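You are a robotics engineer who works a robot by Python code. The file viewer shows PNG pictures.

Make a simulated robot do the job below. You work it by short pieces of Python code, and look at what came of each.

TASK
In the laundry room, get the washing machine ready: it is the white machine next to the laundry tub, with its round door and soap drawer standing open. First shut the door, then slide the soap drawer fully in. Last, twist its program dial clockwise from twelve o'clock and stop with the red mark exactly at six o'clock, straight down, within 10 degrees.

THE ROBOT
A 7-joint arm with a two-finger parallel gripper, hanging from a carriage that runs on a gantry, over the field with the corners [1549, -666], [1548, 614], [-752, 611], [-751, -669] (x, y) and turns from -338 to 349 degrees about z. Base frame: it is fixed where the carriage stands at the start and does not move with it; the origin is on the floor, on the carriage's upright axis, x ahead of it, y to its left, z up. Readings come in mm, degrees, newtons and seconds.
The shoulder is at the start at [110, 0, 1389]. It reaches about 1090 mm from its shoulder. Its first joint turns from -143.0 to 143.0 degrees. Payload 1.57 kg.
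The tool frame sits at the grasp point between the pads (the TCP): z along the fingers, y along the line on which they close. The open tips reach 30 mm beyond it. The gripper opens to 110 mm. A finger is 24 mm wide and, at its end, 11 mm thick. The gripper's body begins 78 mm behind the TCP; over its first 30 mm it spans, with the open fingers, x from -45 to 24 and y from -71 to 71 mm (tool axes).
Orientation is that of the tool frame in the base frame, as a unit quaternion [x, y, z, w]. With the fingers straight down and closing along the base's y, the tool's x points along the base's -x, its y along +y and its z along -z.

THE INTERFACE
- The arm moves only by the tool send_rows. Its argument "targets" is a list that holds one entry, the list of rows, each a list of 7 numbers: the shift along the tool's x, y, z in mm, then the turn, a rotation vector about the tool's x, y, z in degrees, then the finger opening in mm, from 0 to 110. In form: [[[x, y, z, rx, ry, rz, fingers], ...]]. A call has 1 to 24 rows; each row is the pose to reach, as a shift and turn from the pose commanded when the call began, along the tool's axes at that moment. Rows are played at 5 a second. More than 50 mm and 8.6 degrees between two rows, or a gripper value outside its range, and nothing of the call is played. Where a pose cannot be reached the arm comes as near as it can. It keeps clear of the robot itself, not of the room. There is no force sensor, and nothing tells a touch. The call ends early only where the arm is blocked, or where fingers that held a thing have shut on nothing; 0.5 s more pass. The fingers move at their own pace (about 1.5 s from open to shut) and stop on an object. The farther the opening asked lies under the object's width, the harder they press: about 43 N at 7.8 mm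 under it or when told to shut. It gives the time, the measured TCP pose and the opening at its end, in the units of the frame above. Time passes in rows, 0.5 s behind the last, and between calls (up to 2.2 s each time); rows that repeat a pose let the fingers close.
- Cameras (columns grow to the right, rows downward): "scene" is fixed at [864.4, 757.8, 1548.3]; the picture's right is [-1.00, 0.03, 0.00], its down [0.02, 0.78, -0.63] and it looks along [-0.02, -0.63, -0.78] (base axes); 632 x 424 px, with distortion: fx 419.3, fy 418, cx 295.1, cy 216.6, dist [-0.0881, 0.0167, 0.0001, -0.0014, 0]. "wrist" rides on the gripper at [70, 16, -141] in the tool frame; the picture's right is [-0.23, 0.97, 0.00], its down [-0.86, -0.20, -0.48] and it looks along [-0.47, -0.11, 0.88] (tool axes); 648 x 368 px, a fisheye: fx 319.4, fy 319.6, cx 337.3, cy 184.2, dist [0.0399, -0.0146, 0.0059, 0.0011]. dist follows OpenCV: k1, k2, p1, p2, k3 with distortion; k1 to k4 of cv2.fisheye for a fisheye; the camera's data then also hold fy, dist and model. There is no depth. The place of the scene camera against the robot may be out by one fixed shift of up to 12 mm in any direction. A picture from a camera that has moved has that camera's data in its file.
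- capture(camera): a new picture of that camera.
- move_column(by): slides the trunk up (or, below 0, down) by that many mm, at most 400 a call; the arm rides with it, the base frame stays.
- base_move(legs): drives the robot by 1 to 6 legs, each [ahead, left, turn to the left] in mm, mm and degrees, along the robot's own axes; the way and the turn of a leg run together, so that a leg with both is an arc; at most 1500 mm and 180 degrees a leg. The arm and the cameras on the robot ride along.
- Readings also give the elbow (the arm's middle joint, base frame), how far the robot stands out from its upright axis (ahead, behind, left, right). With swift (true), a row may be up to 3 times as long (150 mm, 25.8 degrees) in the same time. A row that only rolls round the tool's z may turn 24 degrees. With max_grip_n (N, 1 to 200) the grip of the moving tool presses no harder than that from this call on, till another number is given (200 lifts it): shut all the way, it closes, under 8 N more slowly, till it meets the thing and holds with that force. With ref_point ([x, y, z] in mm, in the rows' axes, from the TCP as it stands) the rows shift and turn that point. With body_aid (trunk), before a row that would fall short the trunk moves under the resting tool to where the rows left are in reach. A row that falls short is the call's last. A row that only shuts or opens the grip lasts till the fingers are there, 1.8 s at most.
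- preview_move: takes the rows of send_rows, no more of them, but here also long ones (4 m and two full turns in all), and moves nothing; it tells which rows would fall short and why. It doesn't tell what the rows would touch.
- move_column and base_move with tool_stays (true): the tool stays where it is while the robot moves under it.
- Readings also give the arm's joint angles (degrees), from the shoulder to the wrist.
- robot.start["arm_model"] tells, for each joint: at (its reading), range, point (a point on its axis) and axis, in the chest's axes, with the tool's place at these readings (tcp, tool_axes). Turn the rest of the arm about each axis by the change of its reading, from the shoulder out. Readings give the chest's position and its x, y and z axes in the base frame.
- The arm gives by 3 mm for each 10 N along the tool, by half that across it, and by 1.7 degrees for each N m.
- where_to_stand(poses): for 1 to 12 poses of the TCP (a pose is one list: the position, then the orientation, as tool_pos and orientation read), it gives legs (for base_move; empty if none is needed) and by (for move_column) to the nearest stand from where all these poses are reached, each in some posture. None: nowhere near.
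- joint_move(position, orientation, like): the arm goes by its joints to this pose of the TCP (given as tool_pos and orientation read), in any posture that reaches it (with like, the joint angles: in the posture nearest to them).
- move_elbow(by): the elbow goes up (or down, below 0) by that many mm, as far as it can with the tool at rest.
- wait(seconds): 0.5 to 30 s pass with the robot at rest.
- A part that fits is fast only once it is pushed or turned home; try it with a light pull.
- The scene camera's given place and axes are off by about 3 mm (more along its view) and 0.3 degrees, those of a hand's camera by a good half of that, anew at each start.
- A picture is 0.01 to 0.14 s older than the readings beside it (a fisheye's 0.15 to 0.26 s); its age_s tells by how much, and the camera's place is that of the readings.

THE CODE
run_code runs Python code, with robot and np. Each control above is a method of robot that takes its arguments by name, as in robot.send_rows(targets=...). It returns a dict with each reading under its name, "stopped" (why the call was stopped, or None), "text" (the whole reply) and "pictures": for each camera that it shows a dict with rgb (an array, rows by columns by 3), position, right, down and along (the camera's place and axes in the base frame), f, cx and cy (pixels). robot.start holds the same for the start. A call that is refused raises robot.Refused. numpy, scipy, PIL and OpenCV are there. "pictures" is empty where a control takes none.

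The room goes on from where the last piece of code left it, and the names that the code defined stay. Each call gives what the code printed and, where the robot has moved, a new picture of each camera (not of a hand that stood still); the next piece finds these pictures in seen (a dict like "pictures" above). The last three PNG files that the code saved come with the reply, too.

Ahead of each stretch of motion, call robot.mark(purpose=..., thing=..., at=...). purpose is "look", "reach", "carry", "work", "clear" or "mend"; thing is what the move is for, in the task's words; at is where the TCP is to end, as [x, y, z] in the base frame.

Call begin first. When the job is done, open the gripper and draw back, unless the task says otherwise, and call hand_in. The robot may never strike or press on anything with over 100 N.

Request:
begin()

```text
The code runs in /workdir/runs/start0.
time_s: 0.0
tool_pos: [445.7, 483.1, 901.4]
orientation: [0.0, 1.0, -0.001, 0.0]
finger_gap: 110.1
joint angles: [-8.5, 18.2, -36.1, 11.6, -38.5, -39.3, 56.5]
elbow: [326.5, 304.6, 1140.0]
trunk travel left (down, up): [-482.0, 113.0]
robot x, y, heading: [1.1, 2.1, 0.4]
stands out: [510.0, 140.0, 554.0, 100.0]
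chest position: [-0.6, -0.3, 1304.0]
chest axes: [[1.0, 0.0, 0.0], [0.0, 1.0, 0.0], [0.0, 0.0, 1.0]]
at 0 s; pictures: scene, wrist
```

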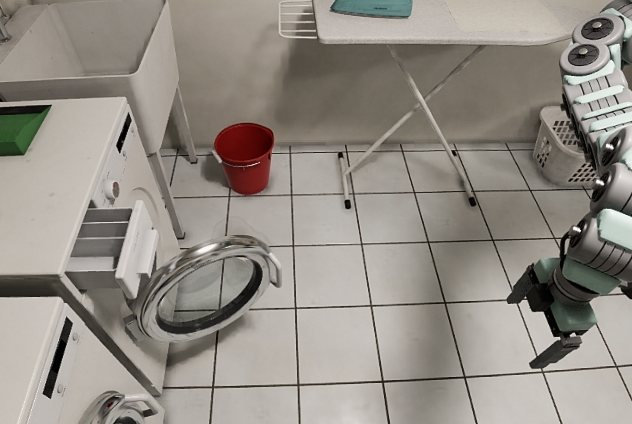

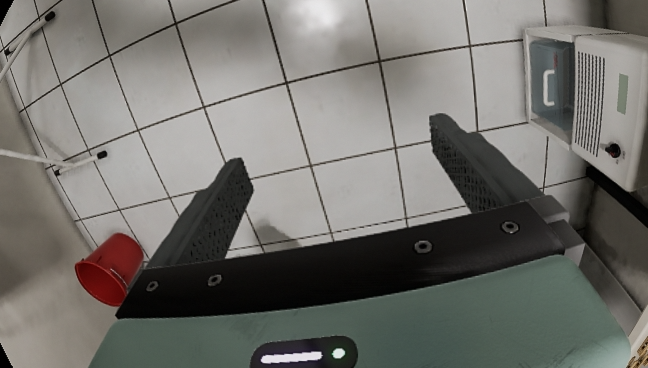

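```python
import numpy as np, cv2
from PIL import Image
s=robot.start
for k,v in s.items():
    if k!='pictures': print(k,v)
for c,p in s['pictures'].items():
    print(c,{k:v for k,v in p.items() if k!='rgb'})
im=s['pictures']['scene']['rgb']
Image.fromarray(im[60:424,0:320]).resize((1280,1456),Image.LANCZOS).save('a.png')
Image.fromarray(im).resize((1264,848),Image.LANCZOS).save('b.png')
```

```text
stopped None
text time_s: 0.0
tool_pos: [445.7, 483.1, 901.4]
orientation: [0.0, 1.0, -0.001, 0.0]
finger_gap: 110.1
joint angles: [-8.5, 18.2, -36.1, 11.6, -38.5, -39.3, 56.5]
elbow: [326.5, 304.6, 1140.0]
trunk travel left (down, up): [-482.0, 113.0]
robot x, y, heading: [1.1, 2.1, 0.4]
stands out: [510.0, 140.0, 554.0, 100.0]
chest position: [-0.6, -0.3, 1304.0]
chest axes: [[1.0, 0.0, 0.0], [0.0, 1.0, 0.0], [0.0, 0.0, 1.0]]
time_s 0.0
tool_pos [445.7, 483.1, 901.4]
orientation [0.0, 1.0, -0.001, 0.0]
finger_gap 110.1
joint angles [-8.5, 18.2, -36.1, 11.6, -38.5, -39.3, 56.5]
elbow [326.5, 304.6, 1140.0]
trunk travel left (down, up) [-482.0, 113.0]
robot x, y, heading [1.1, 2.1, 0.4]
stands out [510.0, 140.0, 554.0, 100.0]
chest position [-0.6, -0.3, 1304.0]
chest axes [[1.0, 0.0, 0.0], [0.0, 1.0, 0.0], [0.0, 0.0, 1.0]]
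arm_model {'at': [-8.47, 18.23, -36.09, 11.59, -38.54, -39.34, 56.52], 'range': [[-141.0, 141.0], [-24.0, 37.0], [-36.0, 36.0], [-17.0, 37.0], [-164.0, 164.0], [-39.0, 39.0], [-172.0, 172.0]], 'point': [[110.0, 0.0, 85.0], [168.5, 8.7, -114.3], [257.9, 60.8, -182.3], [327.2, 304.4, -163.2], [358.9, 352.4, -132.7], [445.7, 483.6, -168.3], [445.7, 483.5, -228.3]], 'axis': [[0.0, 0.0, -1.0], [0.4416, -2.9673, 0.0], [-1.1432, -0.1701, -1.6322], [3.2543, -0.7526, -2.2007], [0.4873, 0.7368, 0.4687], [2.5019, -1.6554, 0.0007], [-0.0006, -0.0013, -1.0]], 'slides': [False, False, False, False, False, False, False], 'tcp': [445.6, 483.3, -401.3], 'tool_axes': [[-1.0, 0.0002, 0.0006], [0.0002, 1.0, -0.0013], [-0.0006, -0.0013, -1.0]]}
scene {'position': array([ 864.4,  757.8, 1548.3]), 'right': array([-0.9996,  0.0271,  0.    ]), 'down': array([ 0.021 ,  0.7772, -0.6289]), 'along': array([-0.017 , -0.6287, -0.7775]), 'f': 419.3, 'cx': 295.1, 'cy': 216.6, 'fy': 418.0, 'dist': array([-0.0881,  0.0167,  0.0001, -0.0014,  0.    ]), 'model': 'radial', 'age_s': 0.125}
wrist {'position': array([ 374.7,  499.8, 1042.5]), 'right': array([ 2.274e-01,  9.738e-01, -4.000e-04]), 'down': array([ 0.8555, -0.1996,  0.4777]), 'along': array([ 0.4651, -0.1089, -0.8785]), 'f': 319.4, 'cx': 337.3, 'cy': 184.2, 'fy': 319.6, 'dist': array([ 0.0399, -0.0146,  0.0059,  0.0011]), 'model': 'fisheye', 'age_s': 0.201}
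at 0 s; pictures: a.png, b.png
```

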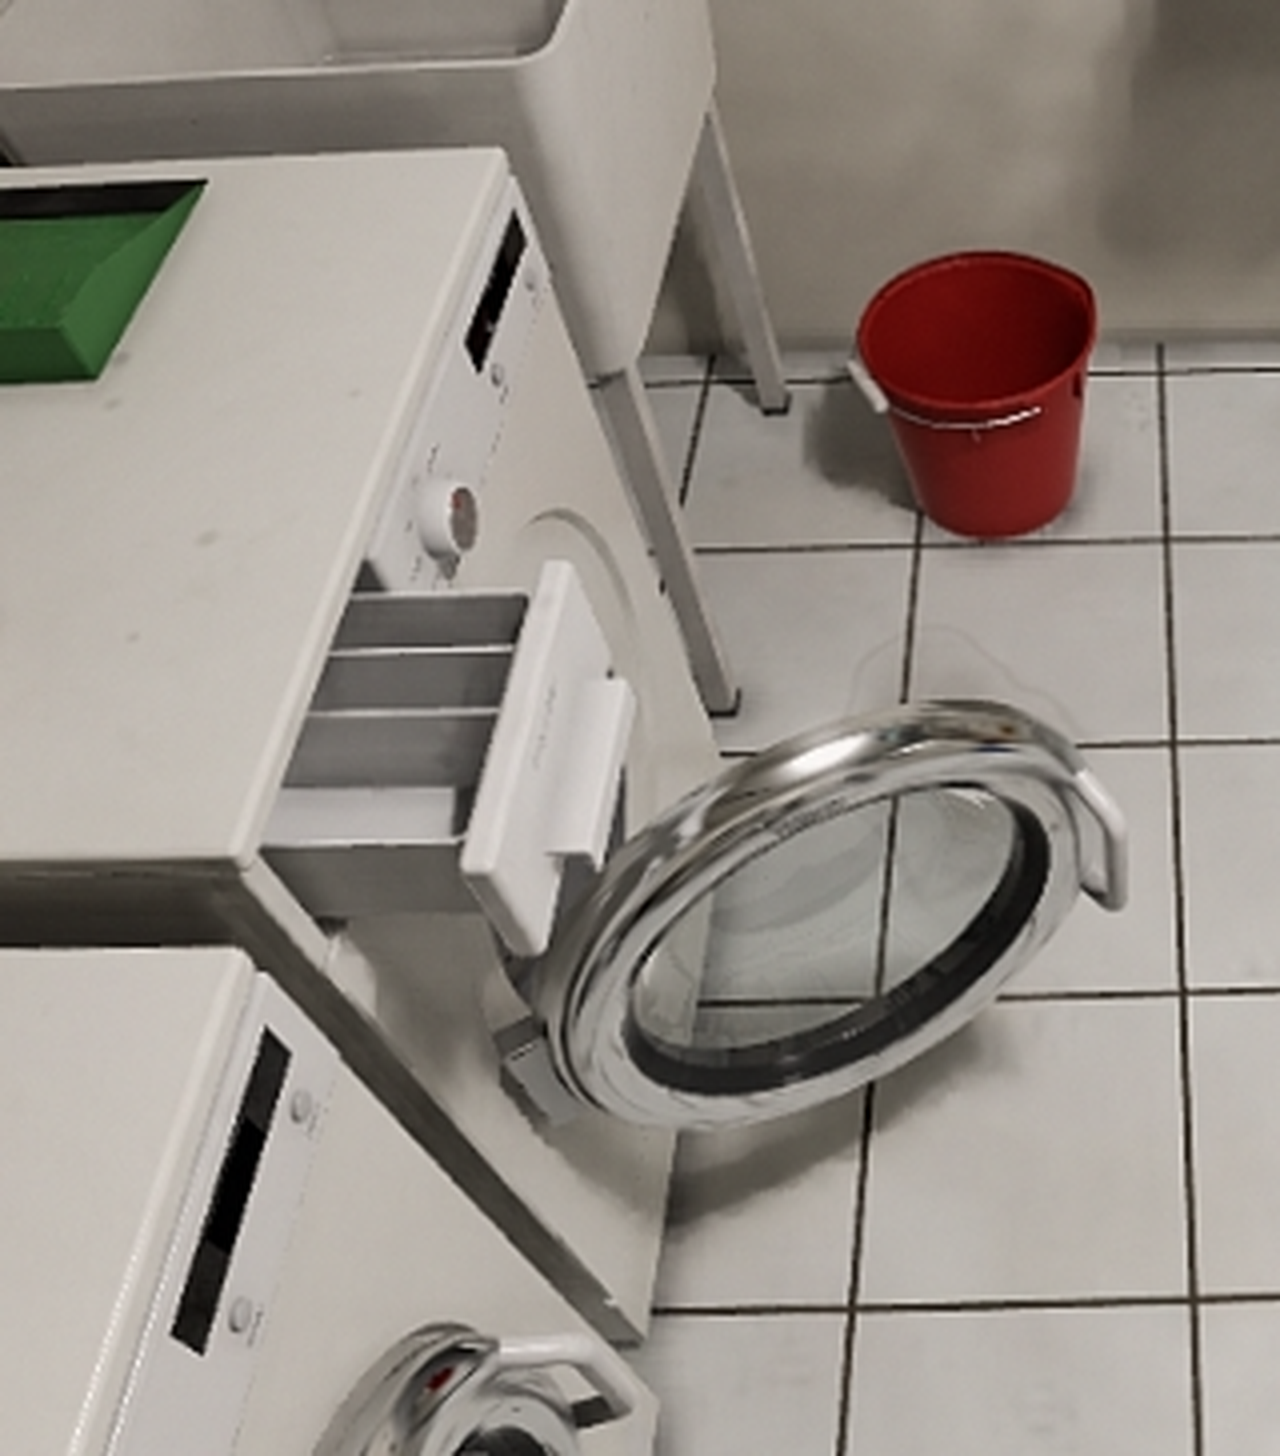

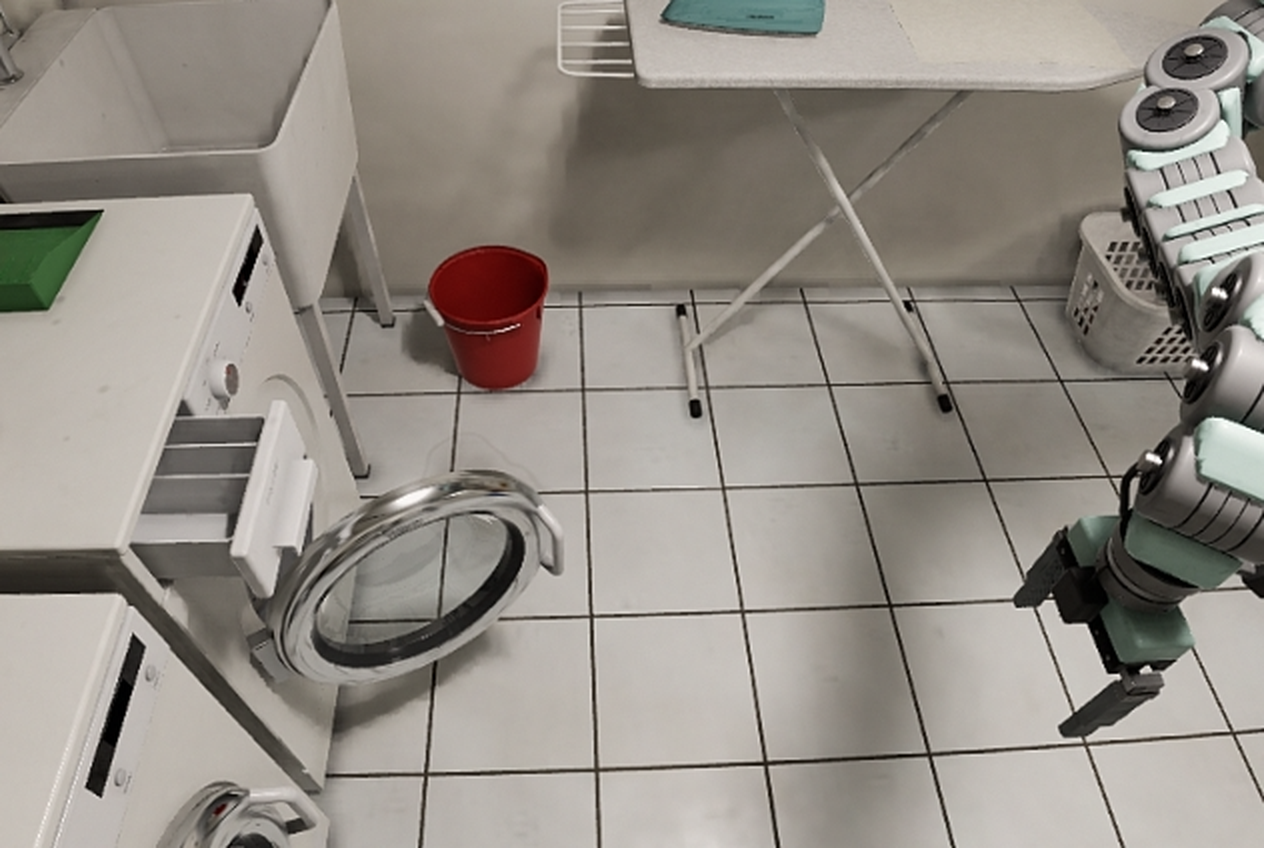

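```python
from scipy.spatial.transform import Rotation as Rot
from scipy.optimize import least_squares
np.set_printoptions(precision=1,suppress=True,linewidth=160)
def Kof(p): return np.array([[p['f'],0,p['cx']],[0,p['fy'],p['cy']],[0,0,1.]])
def Rof(p): return np.stack([p['right'],p['down'],p['along']],1)
def ray(p,u,v):
    pts=np.array([[[u,v]]],float)
    if p['model']=='fisheye': n=cv2.fisheye.undistortPoints(pts,Kof(p),np.array(p['dist'],float))[0,0]
    else: n=cv2.undistortPoints(pts,Kof(p),np.array(p['dist'],float))[0,0]
    d=Rof(p)@np.array([n[0],n[1],1]); return d/np.linalg.norm(d)
def proj(p,P):
    P=np.atleast_2d(np.array(P,float)); c=(P-p['position'])@Rof(p)
    if p['model']=='fisheye': return cv2.fisheye.projectPoints(c[None],np.zeros(3),np.zeros(3),Kof(p),np.array(p['dist'],float))[0].reshape(-1,2)
    return cv2.projectPoints(c,np.zeros(3),np.zeros(3),Kof(p),np.array(p['dist'],float))[0].reshape(-1,2)
def hit(p,u,v,ax,val):
    d=ray(p,u,v); t=(val-p['position'][ax])/d[ax]; return p['position']+t*d
def crop(im,x0,y0,x1,y1,k,name,grid=10):
    c=cv2.resize(np.ascontiguousarray(im[y0:y1,x0:x1]),None,fx=k,fy=k,interpolation=cv2.INTER_CUBIC)
    c=np.clip(c,0,255).astype(np.uint8)
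    if grid:
        for x in range((x0+grid-1)//grid*grid,x1,grid):
            X=int((x-x0+.5)*k); cv2.line(c,(X,0),(X,10),(255,255,0),1); cv2.putText(c,str(x),(X-12,22),0,.4,(0,0,255),1)
        for y in range((y0+grid-1)//grid*grid,y1,grid):
            Y=int((y-y0+.5)*k); cv2.line(c,(0,Y),(10,Y),(255,255,0),1); cv2.putText(c,str(y),(12,Y+4),0,.4,(0,0,255),1)
    if name: Image.fromarray(c).save(name)
    return c
def avg(cam,n=6):
    ps=[robot.capture(camera=cam)['pictures'][cam] for i in range(n)]
    p=dict(ps[-1]); p['rgb']=np.mean([q['rgb'].astype(np.float32) for q in ps],0); return p
S0=avg('scene',8)
crop(S0['rgb'],110,205,300,355,7,'a.png')
crop(S0['rgb'],50,160,180,310,8,'b.png')
for z in (0,15): print('bottom',hit(S0,160,396,2,z),hit(S0,180,248,2,z))
for z in (820,850,880,900): print('top',z,hit(S0,61,275,2,z),hit(S0,125,97,2,z),hit(S0,0,102,2,z),hit(S0,0,274.5,2,z))
```

```text
bottom [1337.1  323.2    0. ] [1353.5 -325.8    0. ]
bottom [1332.5  327.4   15. ] [1348.7 -315.3   15. ]
top 820 [1333.7  310.8  820. ] [1343.3 -305.5  820. ] [1736. -307.  820.] [1467.9  308.1  820. ]
top 850 [1314.3  329.2  850. ] [1323.6 -261.7  850. ] [1700.  -263.1  850. ] [1443.   326.6  850. ]
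top 880 [1295.   347.6  880. ] [1303.9 -217.9  880. ] [1664.1 -219.2  880. ] [1418.2  345.1  880. ]
top 900 [1282.1  359.9  900. ] [1290.7 -188.7  900. ] [1640.2 -190.   900. ] [1401.6  357.5  900. ]
at 0 s; pictures: a.png, b.png
```

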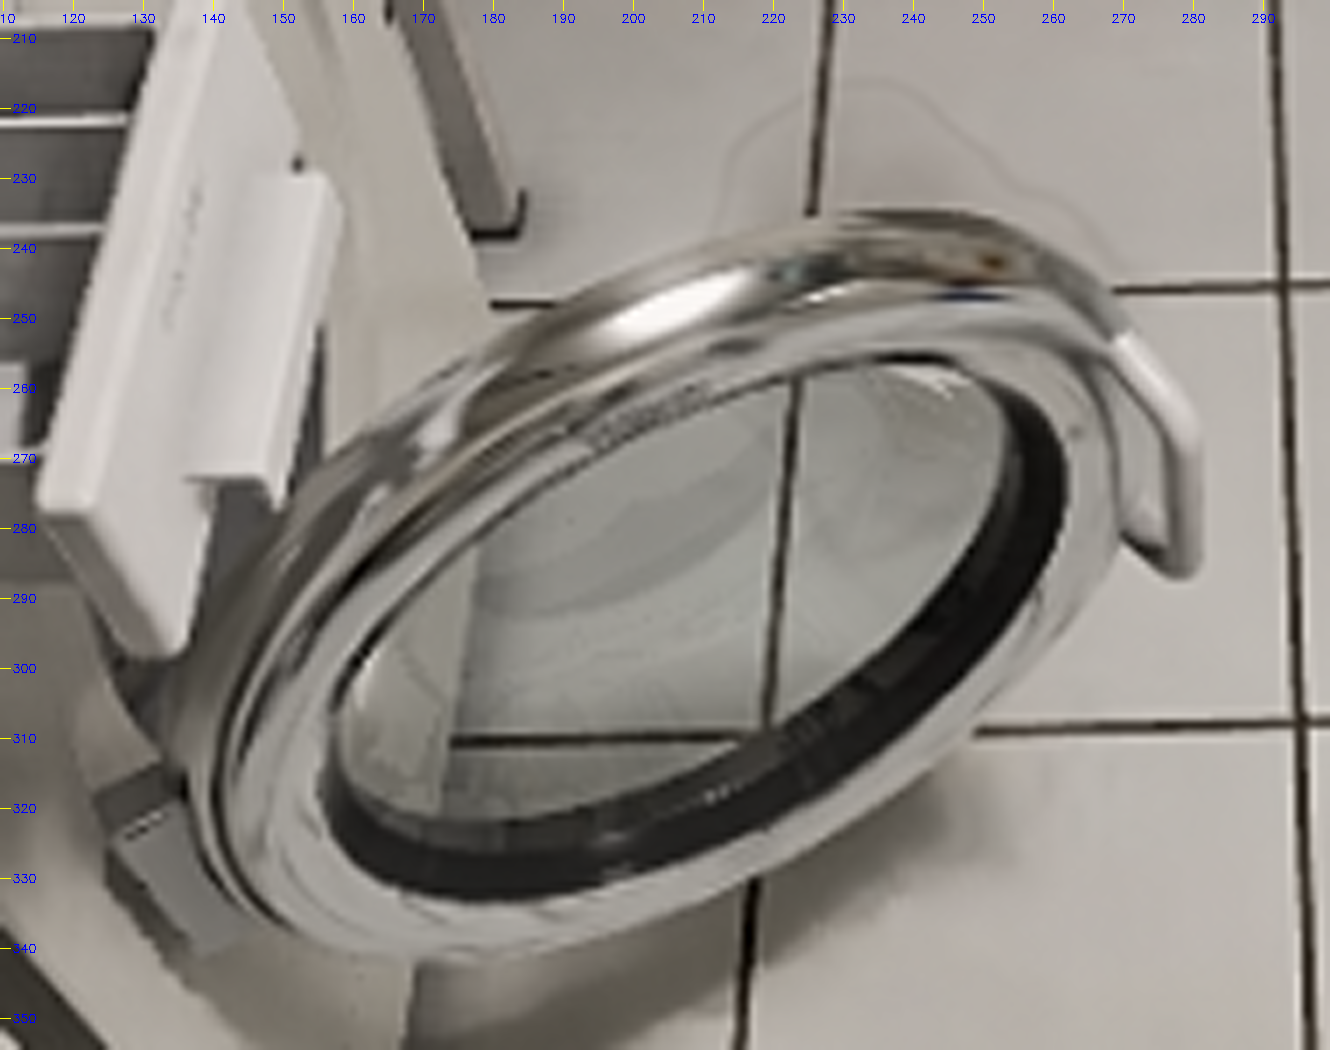

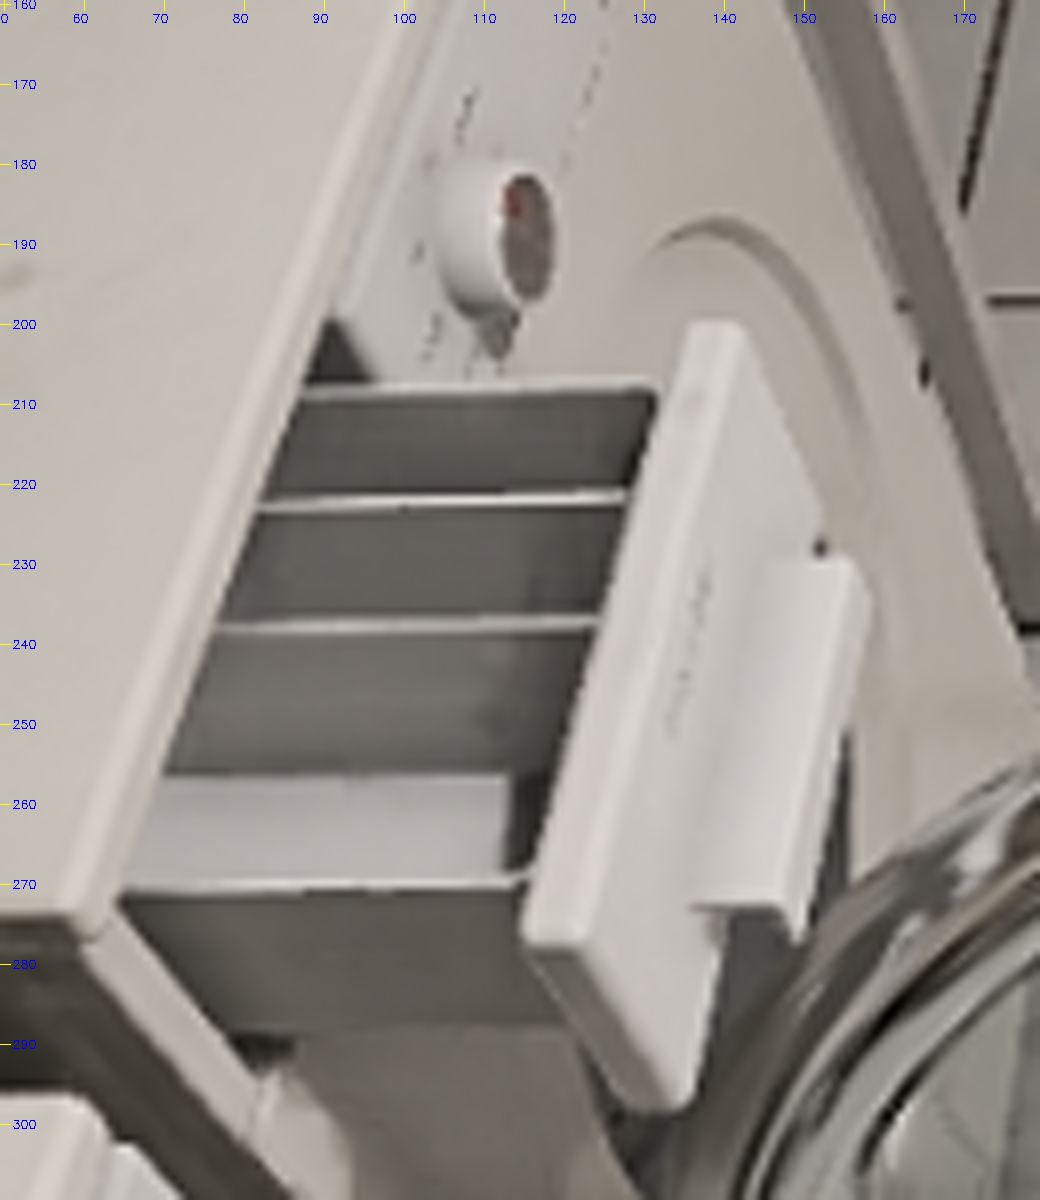

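```python
crop(S0['rgb'],40,260,200,424,7,'a.png')
crop(S0['rgb'],80,85,200,260,7,'b.png')
inner=np.array([(155.5,315),(160,326),(170,332),(182,333.5),(200,330),(220,320),(240,306),(253,292),(261,278),(260,266),(250,258),(238,255),(220,259),(200,268),(180,281),(167,293),(158,305)])
def circ(c,r,a,n=360):
    t=np.linspace(0,2*np.pi,n); u=np.array([-np.sin(a),-np.cos(a),0])
    return np.array(c)+r*(np.cos(t)[:,None]*u+np.sin(t)[:,None]*np.array([0,0,1.]))
def dcurve(q,pts): return np.min(np.linalg.norm(q[None]-pts[:,None],axis=2),1)
for zc in (400,430,460,490):
    f=lambda x: dcurve(proj(S0,circ([x[0],x[1],zc],x[2],x[3],3000)),inner)
    r=least_squares(f,[1130,150,150,1.0],x_scale=[10,10,10,.05],diff_step=1e-3)
    print(zc,r.x[:3],np.degrees(r.x[3]),np.sqrt(np.mean(r.fun**2)))
for X in (1315,1325,1335):
    print(X,'hinge',hit(S0,122.5,319,0,X),hit(S0,125,330,0,X),hit(S0,137,340,0,X),'latch',hit(S0,152,228,0,X),'ring',hit(S0,139,187,0,X),hit(S0,158,214,0,X),'dial',hit(S0,115.3,189,0,X-30))
for z in (820,830,840): print('drawer',z,hit(S0,115,277,2,z),hit(S0,122.5,277,2,z),hit(S0,135.5,200,2,z),hit(S0,141.5,200,2,z))
```

```text
400 [1103.8  138.4  174.8] 58.733108902925565 0.6101486514421465
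430 [1097.5  154.6  170.2] 58.73020366207109 0.6101416440915044
460 [1091.3  170.8  165.7] 58.72941028357068 0.6101405998905989
490 [1085.   187.   161.1] 58.72926779631858 0.6101405204396071
1315 hinge [1315.   264.3  514.4] [1315.   281.6  481.9] [1315.   268.4  380.9] latch [1315.   -90.   455.6] ring [1315.  -117.   625.8] [1315.  -169.1  432.4] dial [1285.    58.5  805.9]
1325 hinge [1325.   253.3  491.4] [1325.   271.1  458.3] [1325.   257.5  355. ] latch [1325.  -108.8  431.4] ring [1325.  -136.4  605.3] [1325.  -189.7  407.6] dial [1295.    41.9  788.3]
1335 hinge [1335.   242.4  468.5] [1335.   260.5  434.6] [1335.   246.7  329.1] latch [1335.  -127.6  407.1] ring [1335.  -155.8  584.9] [1335.  -210.3  382.8] dial [1305.    25.3  770.6]
drawer 820 [1218.1  317.1  820. ] [1202.5  317.4  820. ] [1219.7  108.7  820. ] [1205.4  109.2  820. ]
drawer 830 [1213.2  323.2  830. ] [1197.8  323.4  830. ] [1214.8  117.7  830. ] [1200.7  118.1  830. ]
drawer 840 [1208.3  329.2  840. ] [1193.2  329.5  840. ] [1209.9  126.6  840. ] [1196.  127.  840.]
at 0 s; pictures: a.png, b.png
```

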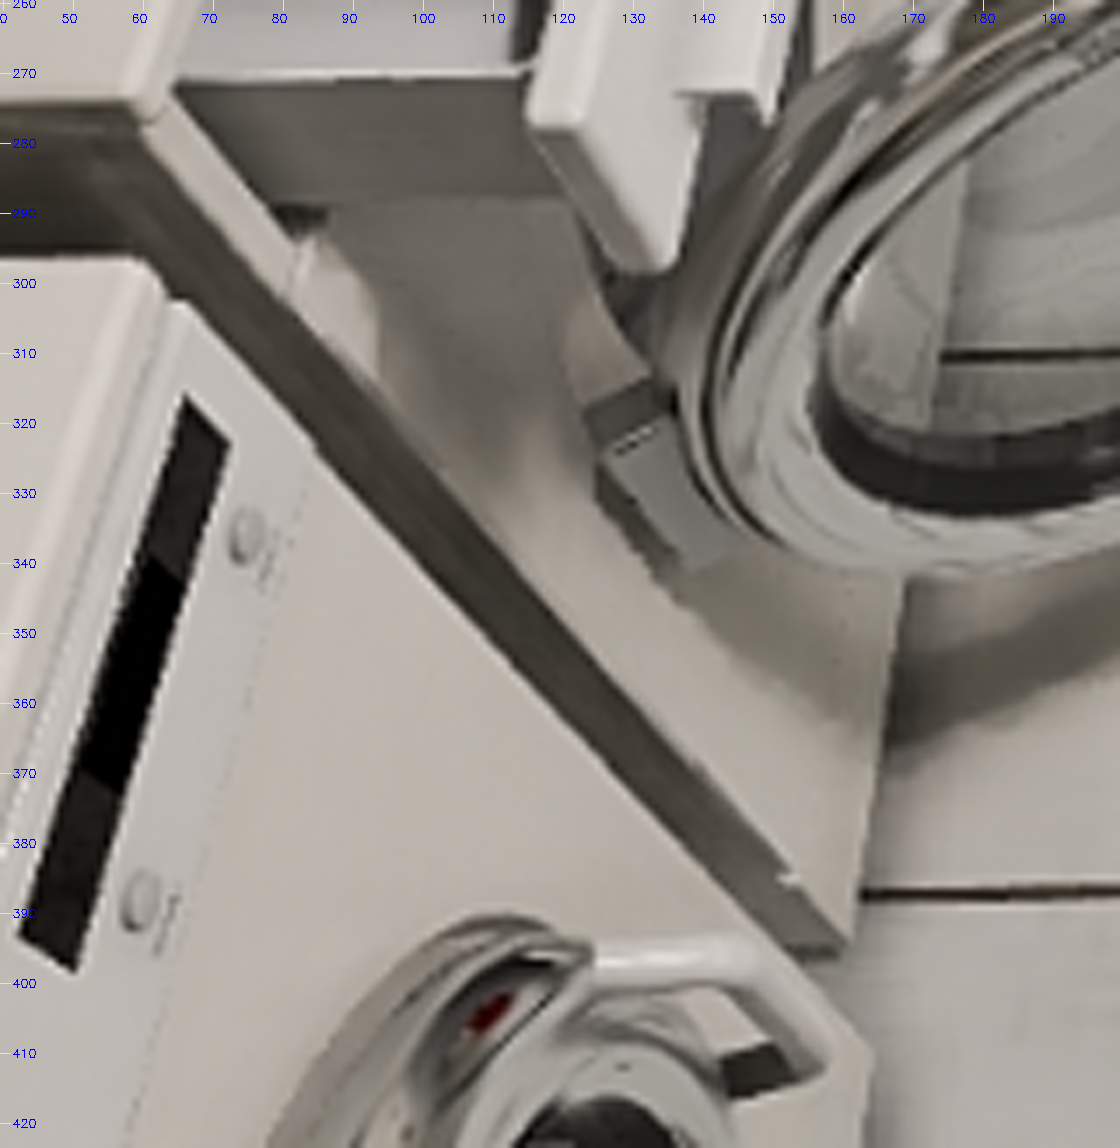

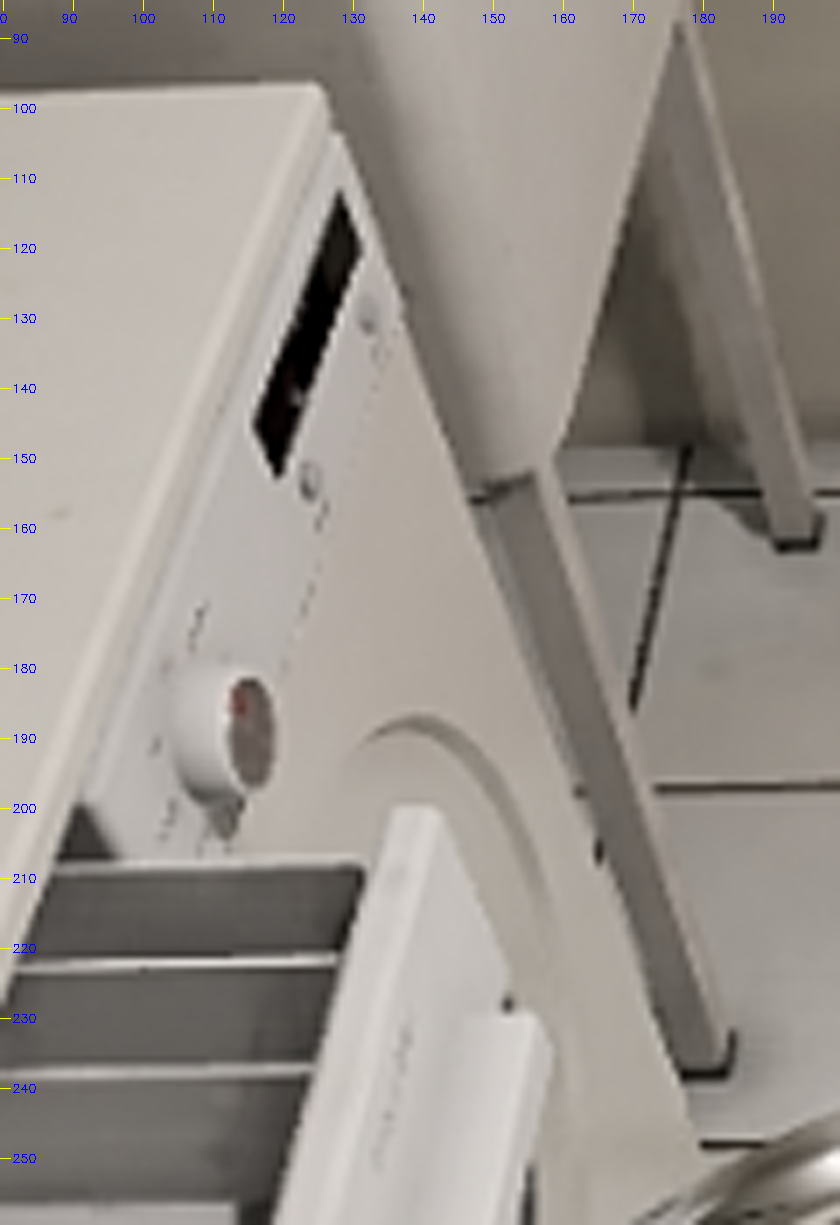

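```python
def Rtool(yaw,pitch,roll=0):
    # pitch: degrees below horizontal; roll 0: camera under the hand
    R0=np.array([[0,0,1],[0,1,0],[-1,0,0.]])
    return Rot.from_euler('z',yaw,degrees=True)*Rot.from_euler('y',pitch,degrees=True)*Rot.from_matrix(R0)*Rot.from_euler('z',roll,degrees=True)
AM=robot.start['arm_model']
def fk(q):
    R=np.eye(3); t=np.zeros(3); pts=[]
    for i in range(7):
        p=np.array(AM['point'][i]); pts.append(R@p+t)
        Ri=Rot.from_rotvec(np.array(AM['axis'][i])*np.radians(q[i]-AM['at'][i])).as_matrix()
        t=t+R@(p-Ri@p); R=R@Ri
    return R@np.array(AM['tcp'])+t, R@np.array(AM['tool_axes']).T, np.array(pts)
rng_=np.array(AM['range'])
def ik(P,R,chest,q0):
    mid=rng_.mean(1); half=(rng_[:,1]-rng_[:,0])/2
    def f(q):
        p,Rm,_=fk(q)
        return np.r_[p+chest-P, 300*(Rot.from_matrix(Rm)*R.inv()).as_rotvec(), 1.0*(q-mid)/half]
    r=least_squares(f,np.clip(q0,rng_[:,0]+.1,rng_[:,1]-.1),bounds=(rng_[:,0],rng_[:,1]))
    return r.x,np.linalg.norm(r.fun[:6])
poses=[([900,150,590],Rtool(-40,25)),([1080,-40,580],Rtool(-25,20)),([1240,-110,570],Rtool(-8,15)),([1130,225,790],Rtool(0,10)),([1290,225,790],Rtool(0,10)),([1285,40,790],Rtool(0,0,-90)),([1285,40,790],Rtool(0,0,90))]
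print(robot.where_to_stand(poses=[list(map(float,p))+list(map(float,R.as_quat())) for p,R in poses])['text'])
for ch in ([450,0,1104],[450,100,1104],[400,100,1054],[500,100,1104]):
    print(ch); q=np.array(AM['at'])
    for p,R in poses:
        q,e=ik(np.array(p),R,np.array(ch),q); print('  ',p,q,round(e,1))
print(fk(np.zeros(7)))
```

```text
legs: [[375.0, 0.0, 0.0]]
by: -400.0
[450, 0, 1104]
   [900, 150, 590] [  4.9  11.7 -36.  -14.  -85.4 -39.  172. ] 35.4
   [1080, -40, 580] [  60.1    5.8  -29.4  -17.  -164.   -37.6  130.7] 60.5
   [1240, -110, 570] [  37.1   17.5  -18.3  -16.7 -164.   -27.9  158.1] 54.0
   [1130, 225, 790] [   6.8   24.3  -36.   -17.  -108.3  -30.2  158. ] 65.0
   [1290, 225, 790] [  27.7   18.9  -36.    -9.6 -137.   -23.5  129.7] 0.0
   [1285, 40, 790] [  49.9   20.2  -34.6  -17.  -164.   -29.    60.9] 8.0
   [1285, 40, 790] [  30.5    5.5  -34.2   13.3 -138.7   -1.2  165.6] 0.0
[450, 100, 1104]
   [900, 150, 590] [ 20.1  11.  -36.  -17.  -90.5 -39.  172. ] 75.1
   [1080, -40, 580] [  71.1    7.8  -29.8  -17.  -164.   -33.5  129.1] 77.9
   [1240, -110, 570] [ 10.3  13.7   4.1   6.1 -42.2   4.4  45.4] 0.0
   [1130, 225, 790] [-29.5  28.6  13.9 -17.    1.7  20.5   1.4] 0.0
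   [1290, 225, 790] [-22.3  27.5   9.8  -6.2   6.3   7.4  -2.9] 0.0
   [1285, 40, 790] [-24.2   9.8  17.6  13.3 -84.7  -1.5  25. ] 0.0
   [1285, 40, 790] [ -10.4   10.1    8.9   14.4 -113.1   -0.4 -141.7] 0.0
[400, 100, 1054]
   [900, 150, 590] [ 10.   17.7 -36.  -17.  -76.  -33.9 172. ] 67.1
   [1080, -40, 580] [  83.4    5.9  -36.   -17.  -164.   -30.7  114.7] 47.9
   [1240, -110, 570] [ 19.9  16.7  -2.8   4.6 -48.2   2.8  42.4] 0.0
   [1130, 225, 790] [-17.3  31.6   6.1 -16.4   6.8  17.   -4.4] 0.0
   [1290, 225, 790] [-38.6  24.8  17.3   2.7 -21.3  -3.1  30.6] 0.0
   [1285, 40, 790] [-20.4  15.7  14.5   9.9 -80.9   0.5  10.2] 0.0
   [1285, 40, 790] [  -6.3   14.4    5.4   11.7 -114.     0.4 -148.2] 0.0
[500, 100, 1104]
   [900, 150, 590] [ 15.7  10.6 -36.  -16.5 -84.5 -39.  172. ] 102.7
   [1080, -40, 580] [  63.1    7.7  -26.   -17.  -164.   -36.8  136.8] 114.6
   [1240, -110, 570] [  67.9   15.5  -29.   -17.  -164.   -24.9  138.9] 88.4
   [1130, 225, 790] [  41.8    9.4  -36.   -17.  -164.   -39.   127.2] 143.6
   [1290, 225, 790] [  34.2   22.8  -36.   -17.  -140.3  -27.3  154.2] 32.8
   [1285, 40, 790] [  59.9   19.9  -36.   -17.  -164.   -28.    59. ] 63.3
   [1285, 40, 790] [  41.9    2.1  -36.    16.1 -153.5    5.9  172. ] 3.1
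(array([ 140. ,   38.5, -894.8]), array([[-1.,  0., -0.],
       [ 0.,  1.,  0.],
       [ 0.,  0., -1.]]), array([[ 110. ,    0. ,   85. ],
       [ 169.1,   -0. , -114.3],
       [ 169.2,   38.4, -232. ],
       [ 245.2,   38.4, -474.4],
       [ 245.1,   38.4, -539.5],
       [ 140. ,   38.4, -661.8],
       [ 140. ,   38.4, -721.8]]))
at 0 s; pictures: scene, wrist
```

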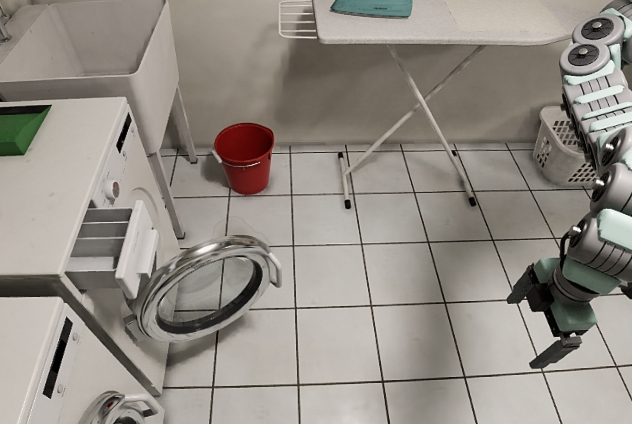

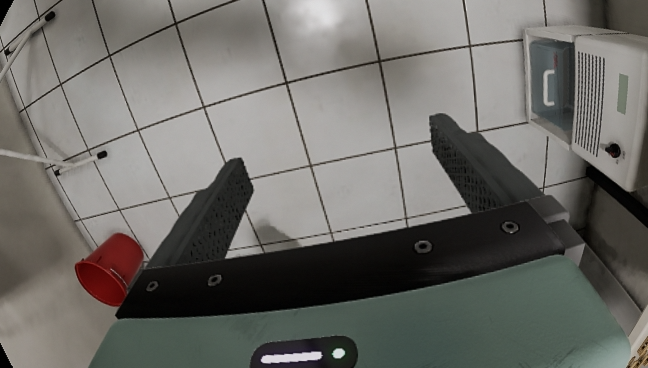

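```python
NS=[1,3,2,4,1,3,1]; AX=np.array([[0,0,-1],[0,-1,0],[-1,0,0],[0,-1,0],[0,0,-1],[0,-1,0],[0,0,-1.]])
def rod(a,t):
    Kk=np.array([[0,-a[2],a[1]],[a[2],0,-a[0]],[-a[1],a[0],0]]); return np.eye(3)+np.sin(t)*Kk+(1-np.cos(t))*Kk@Kk
# axes at zero
R=np.eye(3)
for i in range(7):
    a=R.T@np.array(AM['axis'][i])/NS[i]; print(i,np.round(a,2)); AX[i]=np.round(a); R=R@rod(AX[i],np.radians(AM['at'][i]*NS[i]))
RT=R.T@np.array(AM['tool_axes']).T; print(RT)
def fk2(q,L):
    l=L[:7]; sp=[0,L[7],L[8],L[9],0,L[10],0]
    R=np.eye(3); p=np.array([110,0,85.]); pts=[]
    for i in range(7):
        sub=[]; Ri=rod(AX[i],np.radians(q[i]))
        for k in range(NS[i]):
            sub.append(p); R=R@Ri
            p=p-R[:,2]*(sp[i] if k<NS[i]-1 else l[i])
        pts.append(np.mean(sub,0))
    return p,R@RT,np.array(pts)
def f(L):
    p,R,pts=fk2(AM['at'],L); return np.r_[p-AM['tcp'],(pts-AM['point']).ravel()]
r=least_squares(f,np.ones(11)*60); LL=r.x; print(LL,np.abs(r.fun).max(),np.linalg.svd(r.jac)[1])
fk=lambda q: fk2(q,LL)
print(fk(np.zeros(7)))
```

```text
0 [ 0.  0. -1.]
1 [-0. -1.  0.]
2 [-1.  0. -0.]
3 [ 0. -1. -0.]
4 [ 0.  0. -1.]
5 [-0. -1. -0.]
6 [ 0.  0. -1.]
[[-1. -0.  0.]
 [-0.  1.  0.]
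 [-0.  0. -1.]]
[ 75.7  43.7 -15.7 -79.5  84.8  50.  173.   80.5 104.8 132.4  40.9] 51.0881638424482 [7.4 6.1 2.1 1.8 1.3 0.9 0.6 0.4 0.3 0.2 0.2]
(array([ 110. ,    0. , -991.6]), array([[-1., -0.,  0.],
       [-0.,  1.,  0.],
       [-0.,  0., -1.]]), array([[ 110. ,    0. ,   85. ],
       [ 110. ,    0. ,  -71.2],
       [ 110. ,    0. , -247.7],
       [ 110. ,    0. , -483. ],
       [ 110. ,    0. , -602.1],
       [ 110. ,    0. , -727.8],
       [ 110. ,    0. , -818.6]]))
at 0 s; pictures: none, as the robot has not moved
```

```python
def fk2(q,L):
    l=L[:7]; sp=[0,L[7],L[8],L[9],0,L[10],0]
    R=np.eye(3); p=np.array([110,0,85.]); pts=[]
    for i in range(7):
        Ri=rod(AX[i],np.radians(q[i]))
        for k in range(NS[i]):
            last=p; R=R@Ri
            p=p-R[:,2]*(sp[i] if k<NS[i]-1 else l[i])
        pts.append(last)
    return p,R@RT,np.array(pts)
r=least_squares(f,np.ones(11)*60); LL=r.x; print(LL,np.abs(r.fun).max())
poses=[([900,150,590],Rtool(-35,35)),([1080,-40,580],Rtool(-25,25)),([1240,-110,570],Rtool(-8,15)),([1130,225,790],Rtool(0,10)),([1290,225,790],Rtool(0,10)),([1190,40,790],Rtool(0,0,-90)),([1285,40,790],Rtool(0,0,-90))]
for ch in ([375,0,904],[300,0,1000],[300,100,1000],[350,100,1100],[400,100,1204],[450,100,1304]):
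    print(ch); q=np.array([0,0,0,15,0,0,0.])
    for p,R in poses:
        q,e=ik(np.array(p),R,np.array(ch),q); print('  ',p,q,round(e,1),fk(q)[2][3]+ch)
```

```text
[ 84.9  65.1  65.   65.1  59.2  60.  173.   65.2  65.1  65.2  65.1] 0.03435900503905032
[375, 0, 904]
   [900, 150, 590] [-57.7   6.4 -12.4  33.5 -93.5 -35.   29.9] 0.0 [562.8 253.1 593.5]
   [1080, -40, 580] [-12.1   3.9  -7.8  33.  -43.7 -26.2  12.8] 0.0 [693.3  91.2 551.8]
   [1240, -110, 570] [  7.8   9.4   0.7  22.8   1.1 -14.7   0.2] 0.0 [782.7 -46.3 553.6]
   [1130, 225, 790] [-31.8  12.2  -6.3  30.8 -41.2 -26.2   4.9] 0.0 [744.9 207.9 653.2]
   [1290, 225, 790] [-22.4  18.9  -1.7  19.6 -29.7 -19.7  19.1] 0.0 [859.6 169.6 703.1]
   [1190, 40, 790] [ -7.5   9.9   4.8  30.7  -3.1 -21.1 -80.3] 0.0 [792.2  10.  614.2]
   [1285, 40, 790] [ -7.8  14.5   3.8  23.5  -3.4 -16.1 -82.2] 0.0 [851.6  20.3 645.8]
[300, 0, 1000]
   [900, 150, 590] [-42.3   5.2 -11.6  28.7 -77.  -31.5  46. ] 0.0 [533.7 216.7 643.8]
   [1080, -40, 580] [ -6.1   5.9  -5.2  25.  -42.  -19.8  30.1] 0.0 [652.4  65.  618.7]
   [1240, -110, 570] [ 6.2 14.7  0.8 10.6 -2.4 -3.8  3.6] 0.0 [766.7 -45.9 658.8]
   [1130, 225, 790] [-24.9  11.8  -4.5  24.9 -36.8 -19.5  18.8] 0.0 [698.7 170.7 703.7]
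   [1290, 225, 790] [-22.4  21.9   1.    9.7 -40.7 -10.6  40.7] 0.0 [820.5 158.9 794.9]
   [1190, 40, 790] [ -9.2  10.9   4.9  23.2  -6.4 -12.2 -76.6] 0.0 [734.1  13.5 678.6]
   [1285, 40, 790] [ -5.9  17.1   1.5  14.3 -10.8  -6.4 -77.8] 0.0 [806.3  26.9 729.2]
[300, 100, 1000]
   [900, 150, 590] [-33.8   2.  -12.   32.5 -70.4 -29.5  33.8] 0.0 [530.7 264.7 632.5]
   [1080, -40, 580] [  5.9   5.7  -3.3  25.3 -26.6 -18.6  18.9] 0.0 [656.6  99.3 616.2]
   [1240, -110, 570] [ 20.   16.9  -1.7   7.3  56.7  -3.4 -60.7] 0.0 [776.  -15.2 679.7]
   [1130, 225, 790] [-14.7   9.9  -3.4  27.7 -21.5 -20.4   7.9] 0.0 [702.8 201.1 690.3]
   [1290, 225, 790] [-12.2  19.4   0.1  13.6 -21.2 -11.5  19.9] 0.0 [820.1 187.8 768.7]
   [1190, 40, 790] [  0.4  11.    7.4  22.9  14.9 -11.5 -89.9] 0.0 [730.7  39.8 681.4]
   [1285, 40, 790] [   4.6   17.3    1.1   14.1   19.4   -6.4 -107.1] 0.0 [806.4  58.3 730.4]
[350, 100, 1100]
   [900, 150, 590] [-35.1  -2.2 -12.6  30.7 -71.  -26.1  50.8] 0.0 [511.2 231.4 689.8]
   [1080, -40, 580] [  8.2   2.4  -3.9  23.5 -31.5 -13.2  25.7] 0.0 [645.  104.2 670.2]
   [1240, -110, 570] [  17.1   15.8    1.     3.6  140.3   -5.6 -143. ] 0.0 [796.  -14.3 736.7]
   [1130, 225, 790] [ -20.3    4.8    2.7   28.3  157.4   17.4 -156.9] 0.0 [686.7 164.4 723.8]
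   [1290, 225, 790] [  36.9   15.5  -31.7    5.4   77.5    7.  -113.7] 0.0 [815.7 162.3 845.6]
   [1190, 40, 790] [  14.5    6.5   -6.6   23.2 -157.9    8.9   57.3] 0.0 [719.6  86.3 717.7]
   [1285, 40, 790] [  10.    12.8   -2.6   15.3 -146.6    4.1   53.1] 0.0 [801.1  64.2 757.8]
[400, 100, 1204]
   [900, 150, 590] [-33.   -4.5 -12.8  26.6 -75.7 -22.5  71.2] 0.0 [511.4 207.5 763. ]
   [1080, -40, 580] [ 14.4   0.8  -5.6  19.3 -50.2  -6.4  42.8] 0.0 [651.3 112.9 740.6]
   [1240, -110, 570] [ 19.7  16.4   0.5  -2.4 -20.3  11.7  13.8] 22.8 [827.1 -18.3 819.6]
   [1130, 225, 790] [-15.    1.   -6.8  26.4 -36.5 -10.1  21.3] 0.0 [655.9 189.9 782.1]
   [1290, 225, 790] [-12.1  10.8  -1.6  15.4 -47.1  -6.5  45.1] 0.0 [811.2 180.  828.9]
   [1190, 40, 790] [ -5.9   3.1  11.2  20.8 -25.7  -1.5 -42.3] 0.0 [703.   29.  779.9]
   [1285, 40, 790] [  0.7   9.9   4.2  13.8 -39.8   2.5 -43.2] 0.0 [798.8  57.9 806.8]
[450, 100, 1304]
   [900, 150, 590] [ 21.7 -10.3 -23.7  18.1  26.9   8.2 -65.4] 0.0 [556.7 302.1 888.3]
   [1080, -40, 580] [ 28.7   1.1  -8.   12.2  18.2   4.6 -33.3] 0.0 [687.2 116.  818.1]
   [1240, -110, 570] [ 21.1  14.    0.5  -2.3 -19.4  12.9  11.4] 63.6 [833.  -11.1 882.1]
   [1130, 225, 790] [  1.2  -2.3 -16.8  22.2 -20.8  -0.7 -12.9] 0.0 [648.8 226.5 868.1]
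   [1290, 225, 790] [  8.2   8.4 -13.3  11.1  36.9   4.3 -59.3] 0.0 [817.5 188.9 895.1]
   [1190, 40, 790] [  8.    2.1   1.2  17.4 -29.7   5.6 -58.9] 0.0 [709.3  68.3 836.8]
   [1285, 40, 790] [  6.1   8.8   1.    9.9 -16.4   8.4 -73.3] 0.0 [812.9  63.4 868.1]
at 0 s; pictures: none, as the robot has not moved
```

```python
W0=avg('wrist',4)
robot.mark(purpose='reach',thing='washing machine door',at=[826,483,651])
st=robot.base_move(legs=[[380,0,0]]); print(st['text'])
st=robot.move_column(by=-250); print(st['text'])
```

```text
time_s: 2.5
tool_pos: [824.6, 483.9, 901.9]
orientation: [0.0, 1.0, -0.001, -0.001]
finger_gap: 110.1
joint angles: [-8.5, 18.2, -36.1, 11.6, -38.5, -39.3, 56.5]
elbow: [705.4, 303.7, 1141.4]
trunk travel left (down, up): [-482.0, 113.0]
robot x, y, heading: [378.7, -0.0, 0.2]
stands out: [510.0, 140.0, 555.0, 100.0]
chest position: [379.4, 0.8, 1303.8]
chest axes: [[1.0, 0.0, 0.0], [0.0, 1.0, 0.0], [0.0, 0.0, 1.0]]
time_s: 6.2
tool_pos: [823.7, 483.5, 653.3]
orientation: [0.0, 1.0, -0.001, 0.0]
finger_gap: 110.1
joint angles: [-8.5, 18.3, -36.1, 11.6, -38.4, -39.3, 56.6]
elbow: [708.0, 304.5, 891.6]
trunk travel left (down, up): [-232.0, 363.0]
robot x, y, heading: [379.2, -0.0, 0.2]
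stands out: [510.0, 140.0, 555.0, 100.0]
chest position: [379.6, 0.1, 1054.7]
chest axes: [[1.0, 0.0, 0.0], [0.0, 1.0, 0.0], [0.0, 0.0, 1.0]]
at 6 s; pictures: scene, wrist
```

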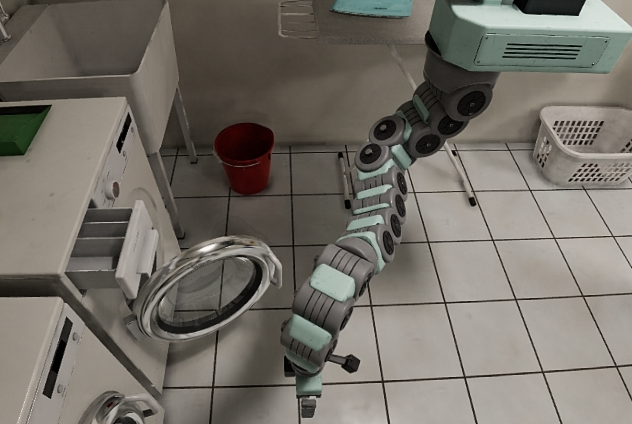

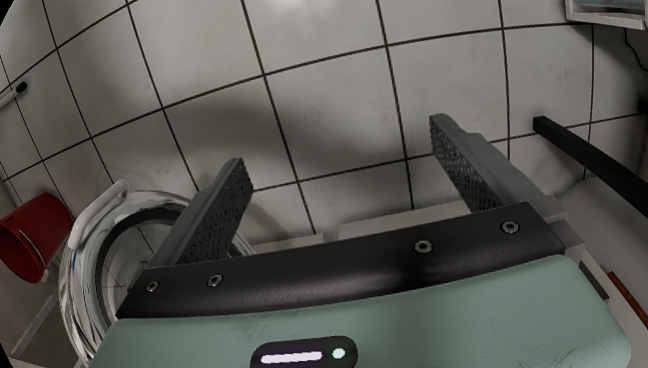

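```python
W1=avg('wrist',6); S1=avg('scene',6)
crop(W1['rgb']*1.5,40,160,280,368,5,'a.png')
def tri(obs):
    A=np.zeros((3,3)); b=np.zeros(3); ds=[]
    for p,u,v in obs:
        d=ray(p,u,v); M=np.eye(3)-np.outer(d,d); A+=M; b+=M@p['position']; ds.append((M,p['position']))
    X=np.linalg.solve(A,b); return X,np.array([np.linalg.norm(M@(X-o)) for M,o in ds])
print(tri([(S0,278.5,266),(W1,79,226)]),tri([(S0,278.5,285),(W1,124,184)]))
crop(W1['rgb']*1.5,230,170,480,270,5,'b.png')
```

```text
(array([891.3,  99.7, 510.3]), array([4.4, 4.4])) (array([897.6,  81.3, 365.3]), array([2.4, 2.4]))
at 6 s; pictures: a.png, b.png
```

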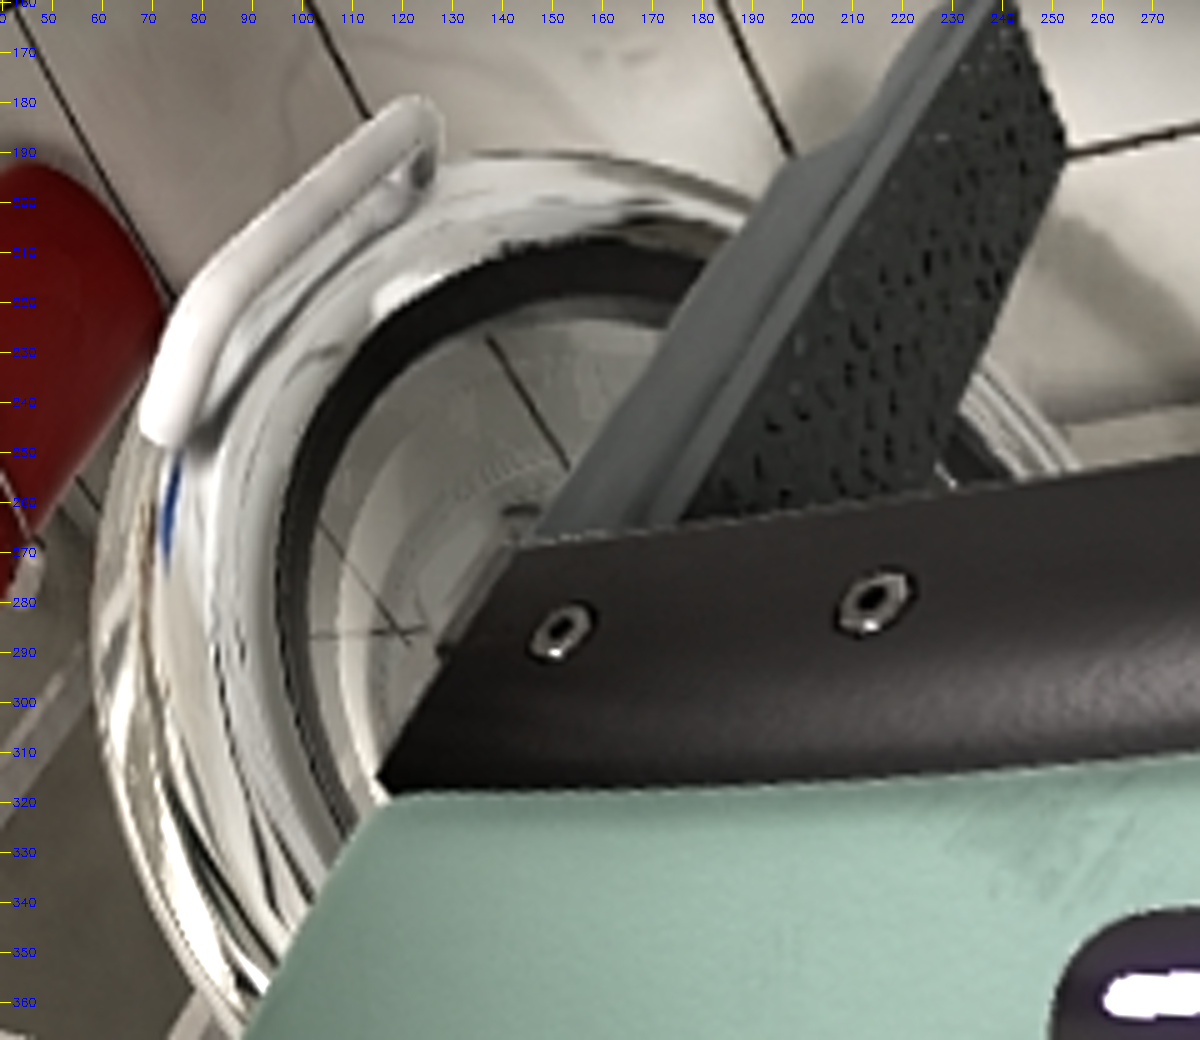

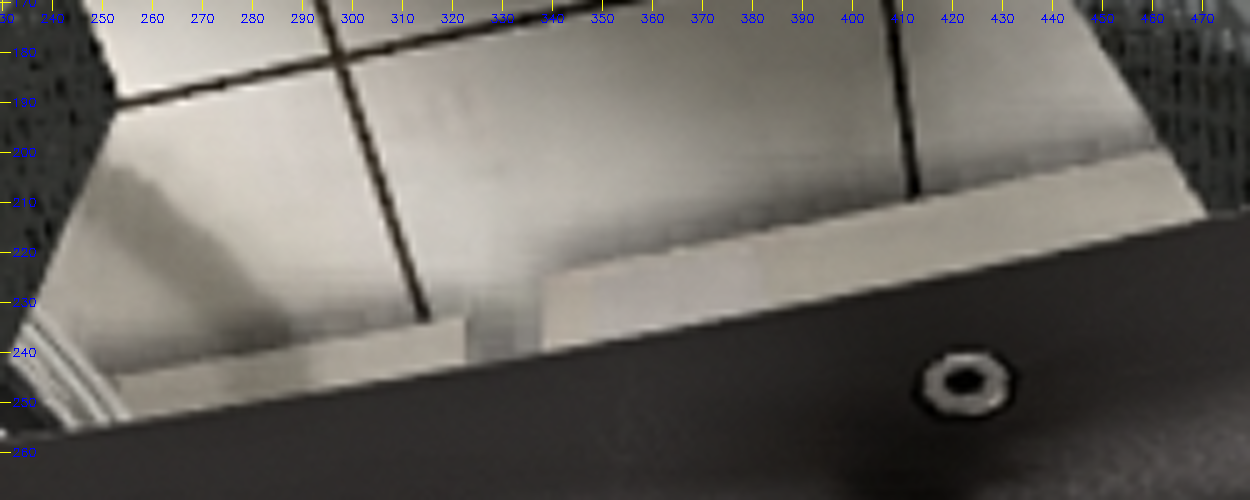

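```python
from scipy.spatial.transform import Slerp
cmd=[np.array(st['tool_pos']),Rot.from_quat(st['orientation']),110.]
def torows(path):
    P0,R0,_=cmd
    return [[float(x) for x in np.r_[R0.inv().apply(np.array(P)-P0),(R0.inv()*R).as_rotvec(degrees=True),g]] for P,R,g in path]
def line(a,b,step=40,ang=7.5,n=None,ease=False):
    P0,R0,g0=a; P1,R1,g1=b; P0=np.array(P0,float); P1=np.array(P1,float)
    if n is None: n=int(max(1,np.ceil(np.linalg.norm(P1-P0)/step),np.ceil(np.degrees((R0.inv()*R1).magnitude())/ang)))
    sl=Slerp([0,1],Rot.concatenate([R0,R1])); ts=np.arange(1,n+1)/n
    if ease: ts=np.clip(ts-0.6*np.sin(2*np.pi*ts)/(2*np.pi),0,1)
    return [(P0+t*(P1-P0),sl(t),g0+t*(g1-g0)) for t in ts]
def go(path,**kw):
    global cmd,st
    st=robot.send_rows(targets=[torows(path)],**kw)
    print(st['text'] if st['stopped'] else (st['tool_pos'],st['finger_gap'],st['joint angles']),'stopped',st['stopped'])
    P,R,g=path[-1]
    print('err',np.array(st['tool_pos'])-P,(Rot.from_quat(st['orientation'])*R.inv()).as_rotvec(degrees=True))
    if st['stopped']: cmd=[np.array(st['tool_pos']),Rot.from_quat(st['orientation']),g]
    else: cmd=[np.array(P,float),R,g]
    return st
def prev(path): print(robot.preview_move(targets=[torows(path)])['text'])
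p1=line(cmd,([860,215,600],Rtool(-35,30),0),n=14,ease=True)
prev(p1+[([940,105,565],Rtool(-35,30),0),([1080,-40,565],Rtool(-22,22),0),([1240,-110,560],Rtool(-8,15),0)])
```

```text
would fall short: row 1, 2, 3, 4, 5, 6, 7, 8, 9 (row 1: joint 3, 6 at its end (1 is at the shoulder); short by 7.0 mm and 2.0 degrees; another posture of the arm reaches the last pose; with body_aid the robot looks for a place from which the rows are in reach)
at 6 s; pictures: scene, wrist
```

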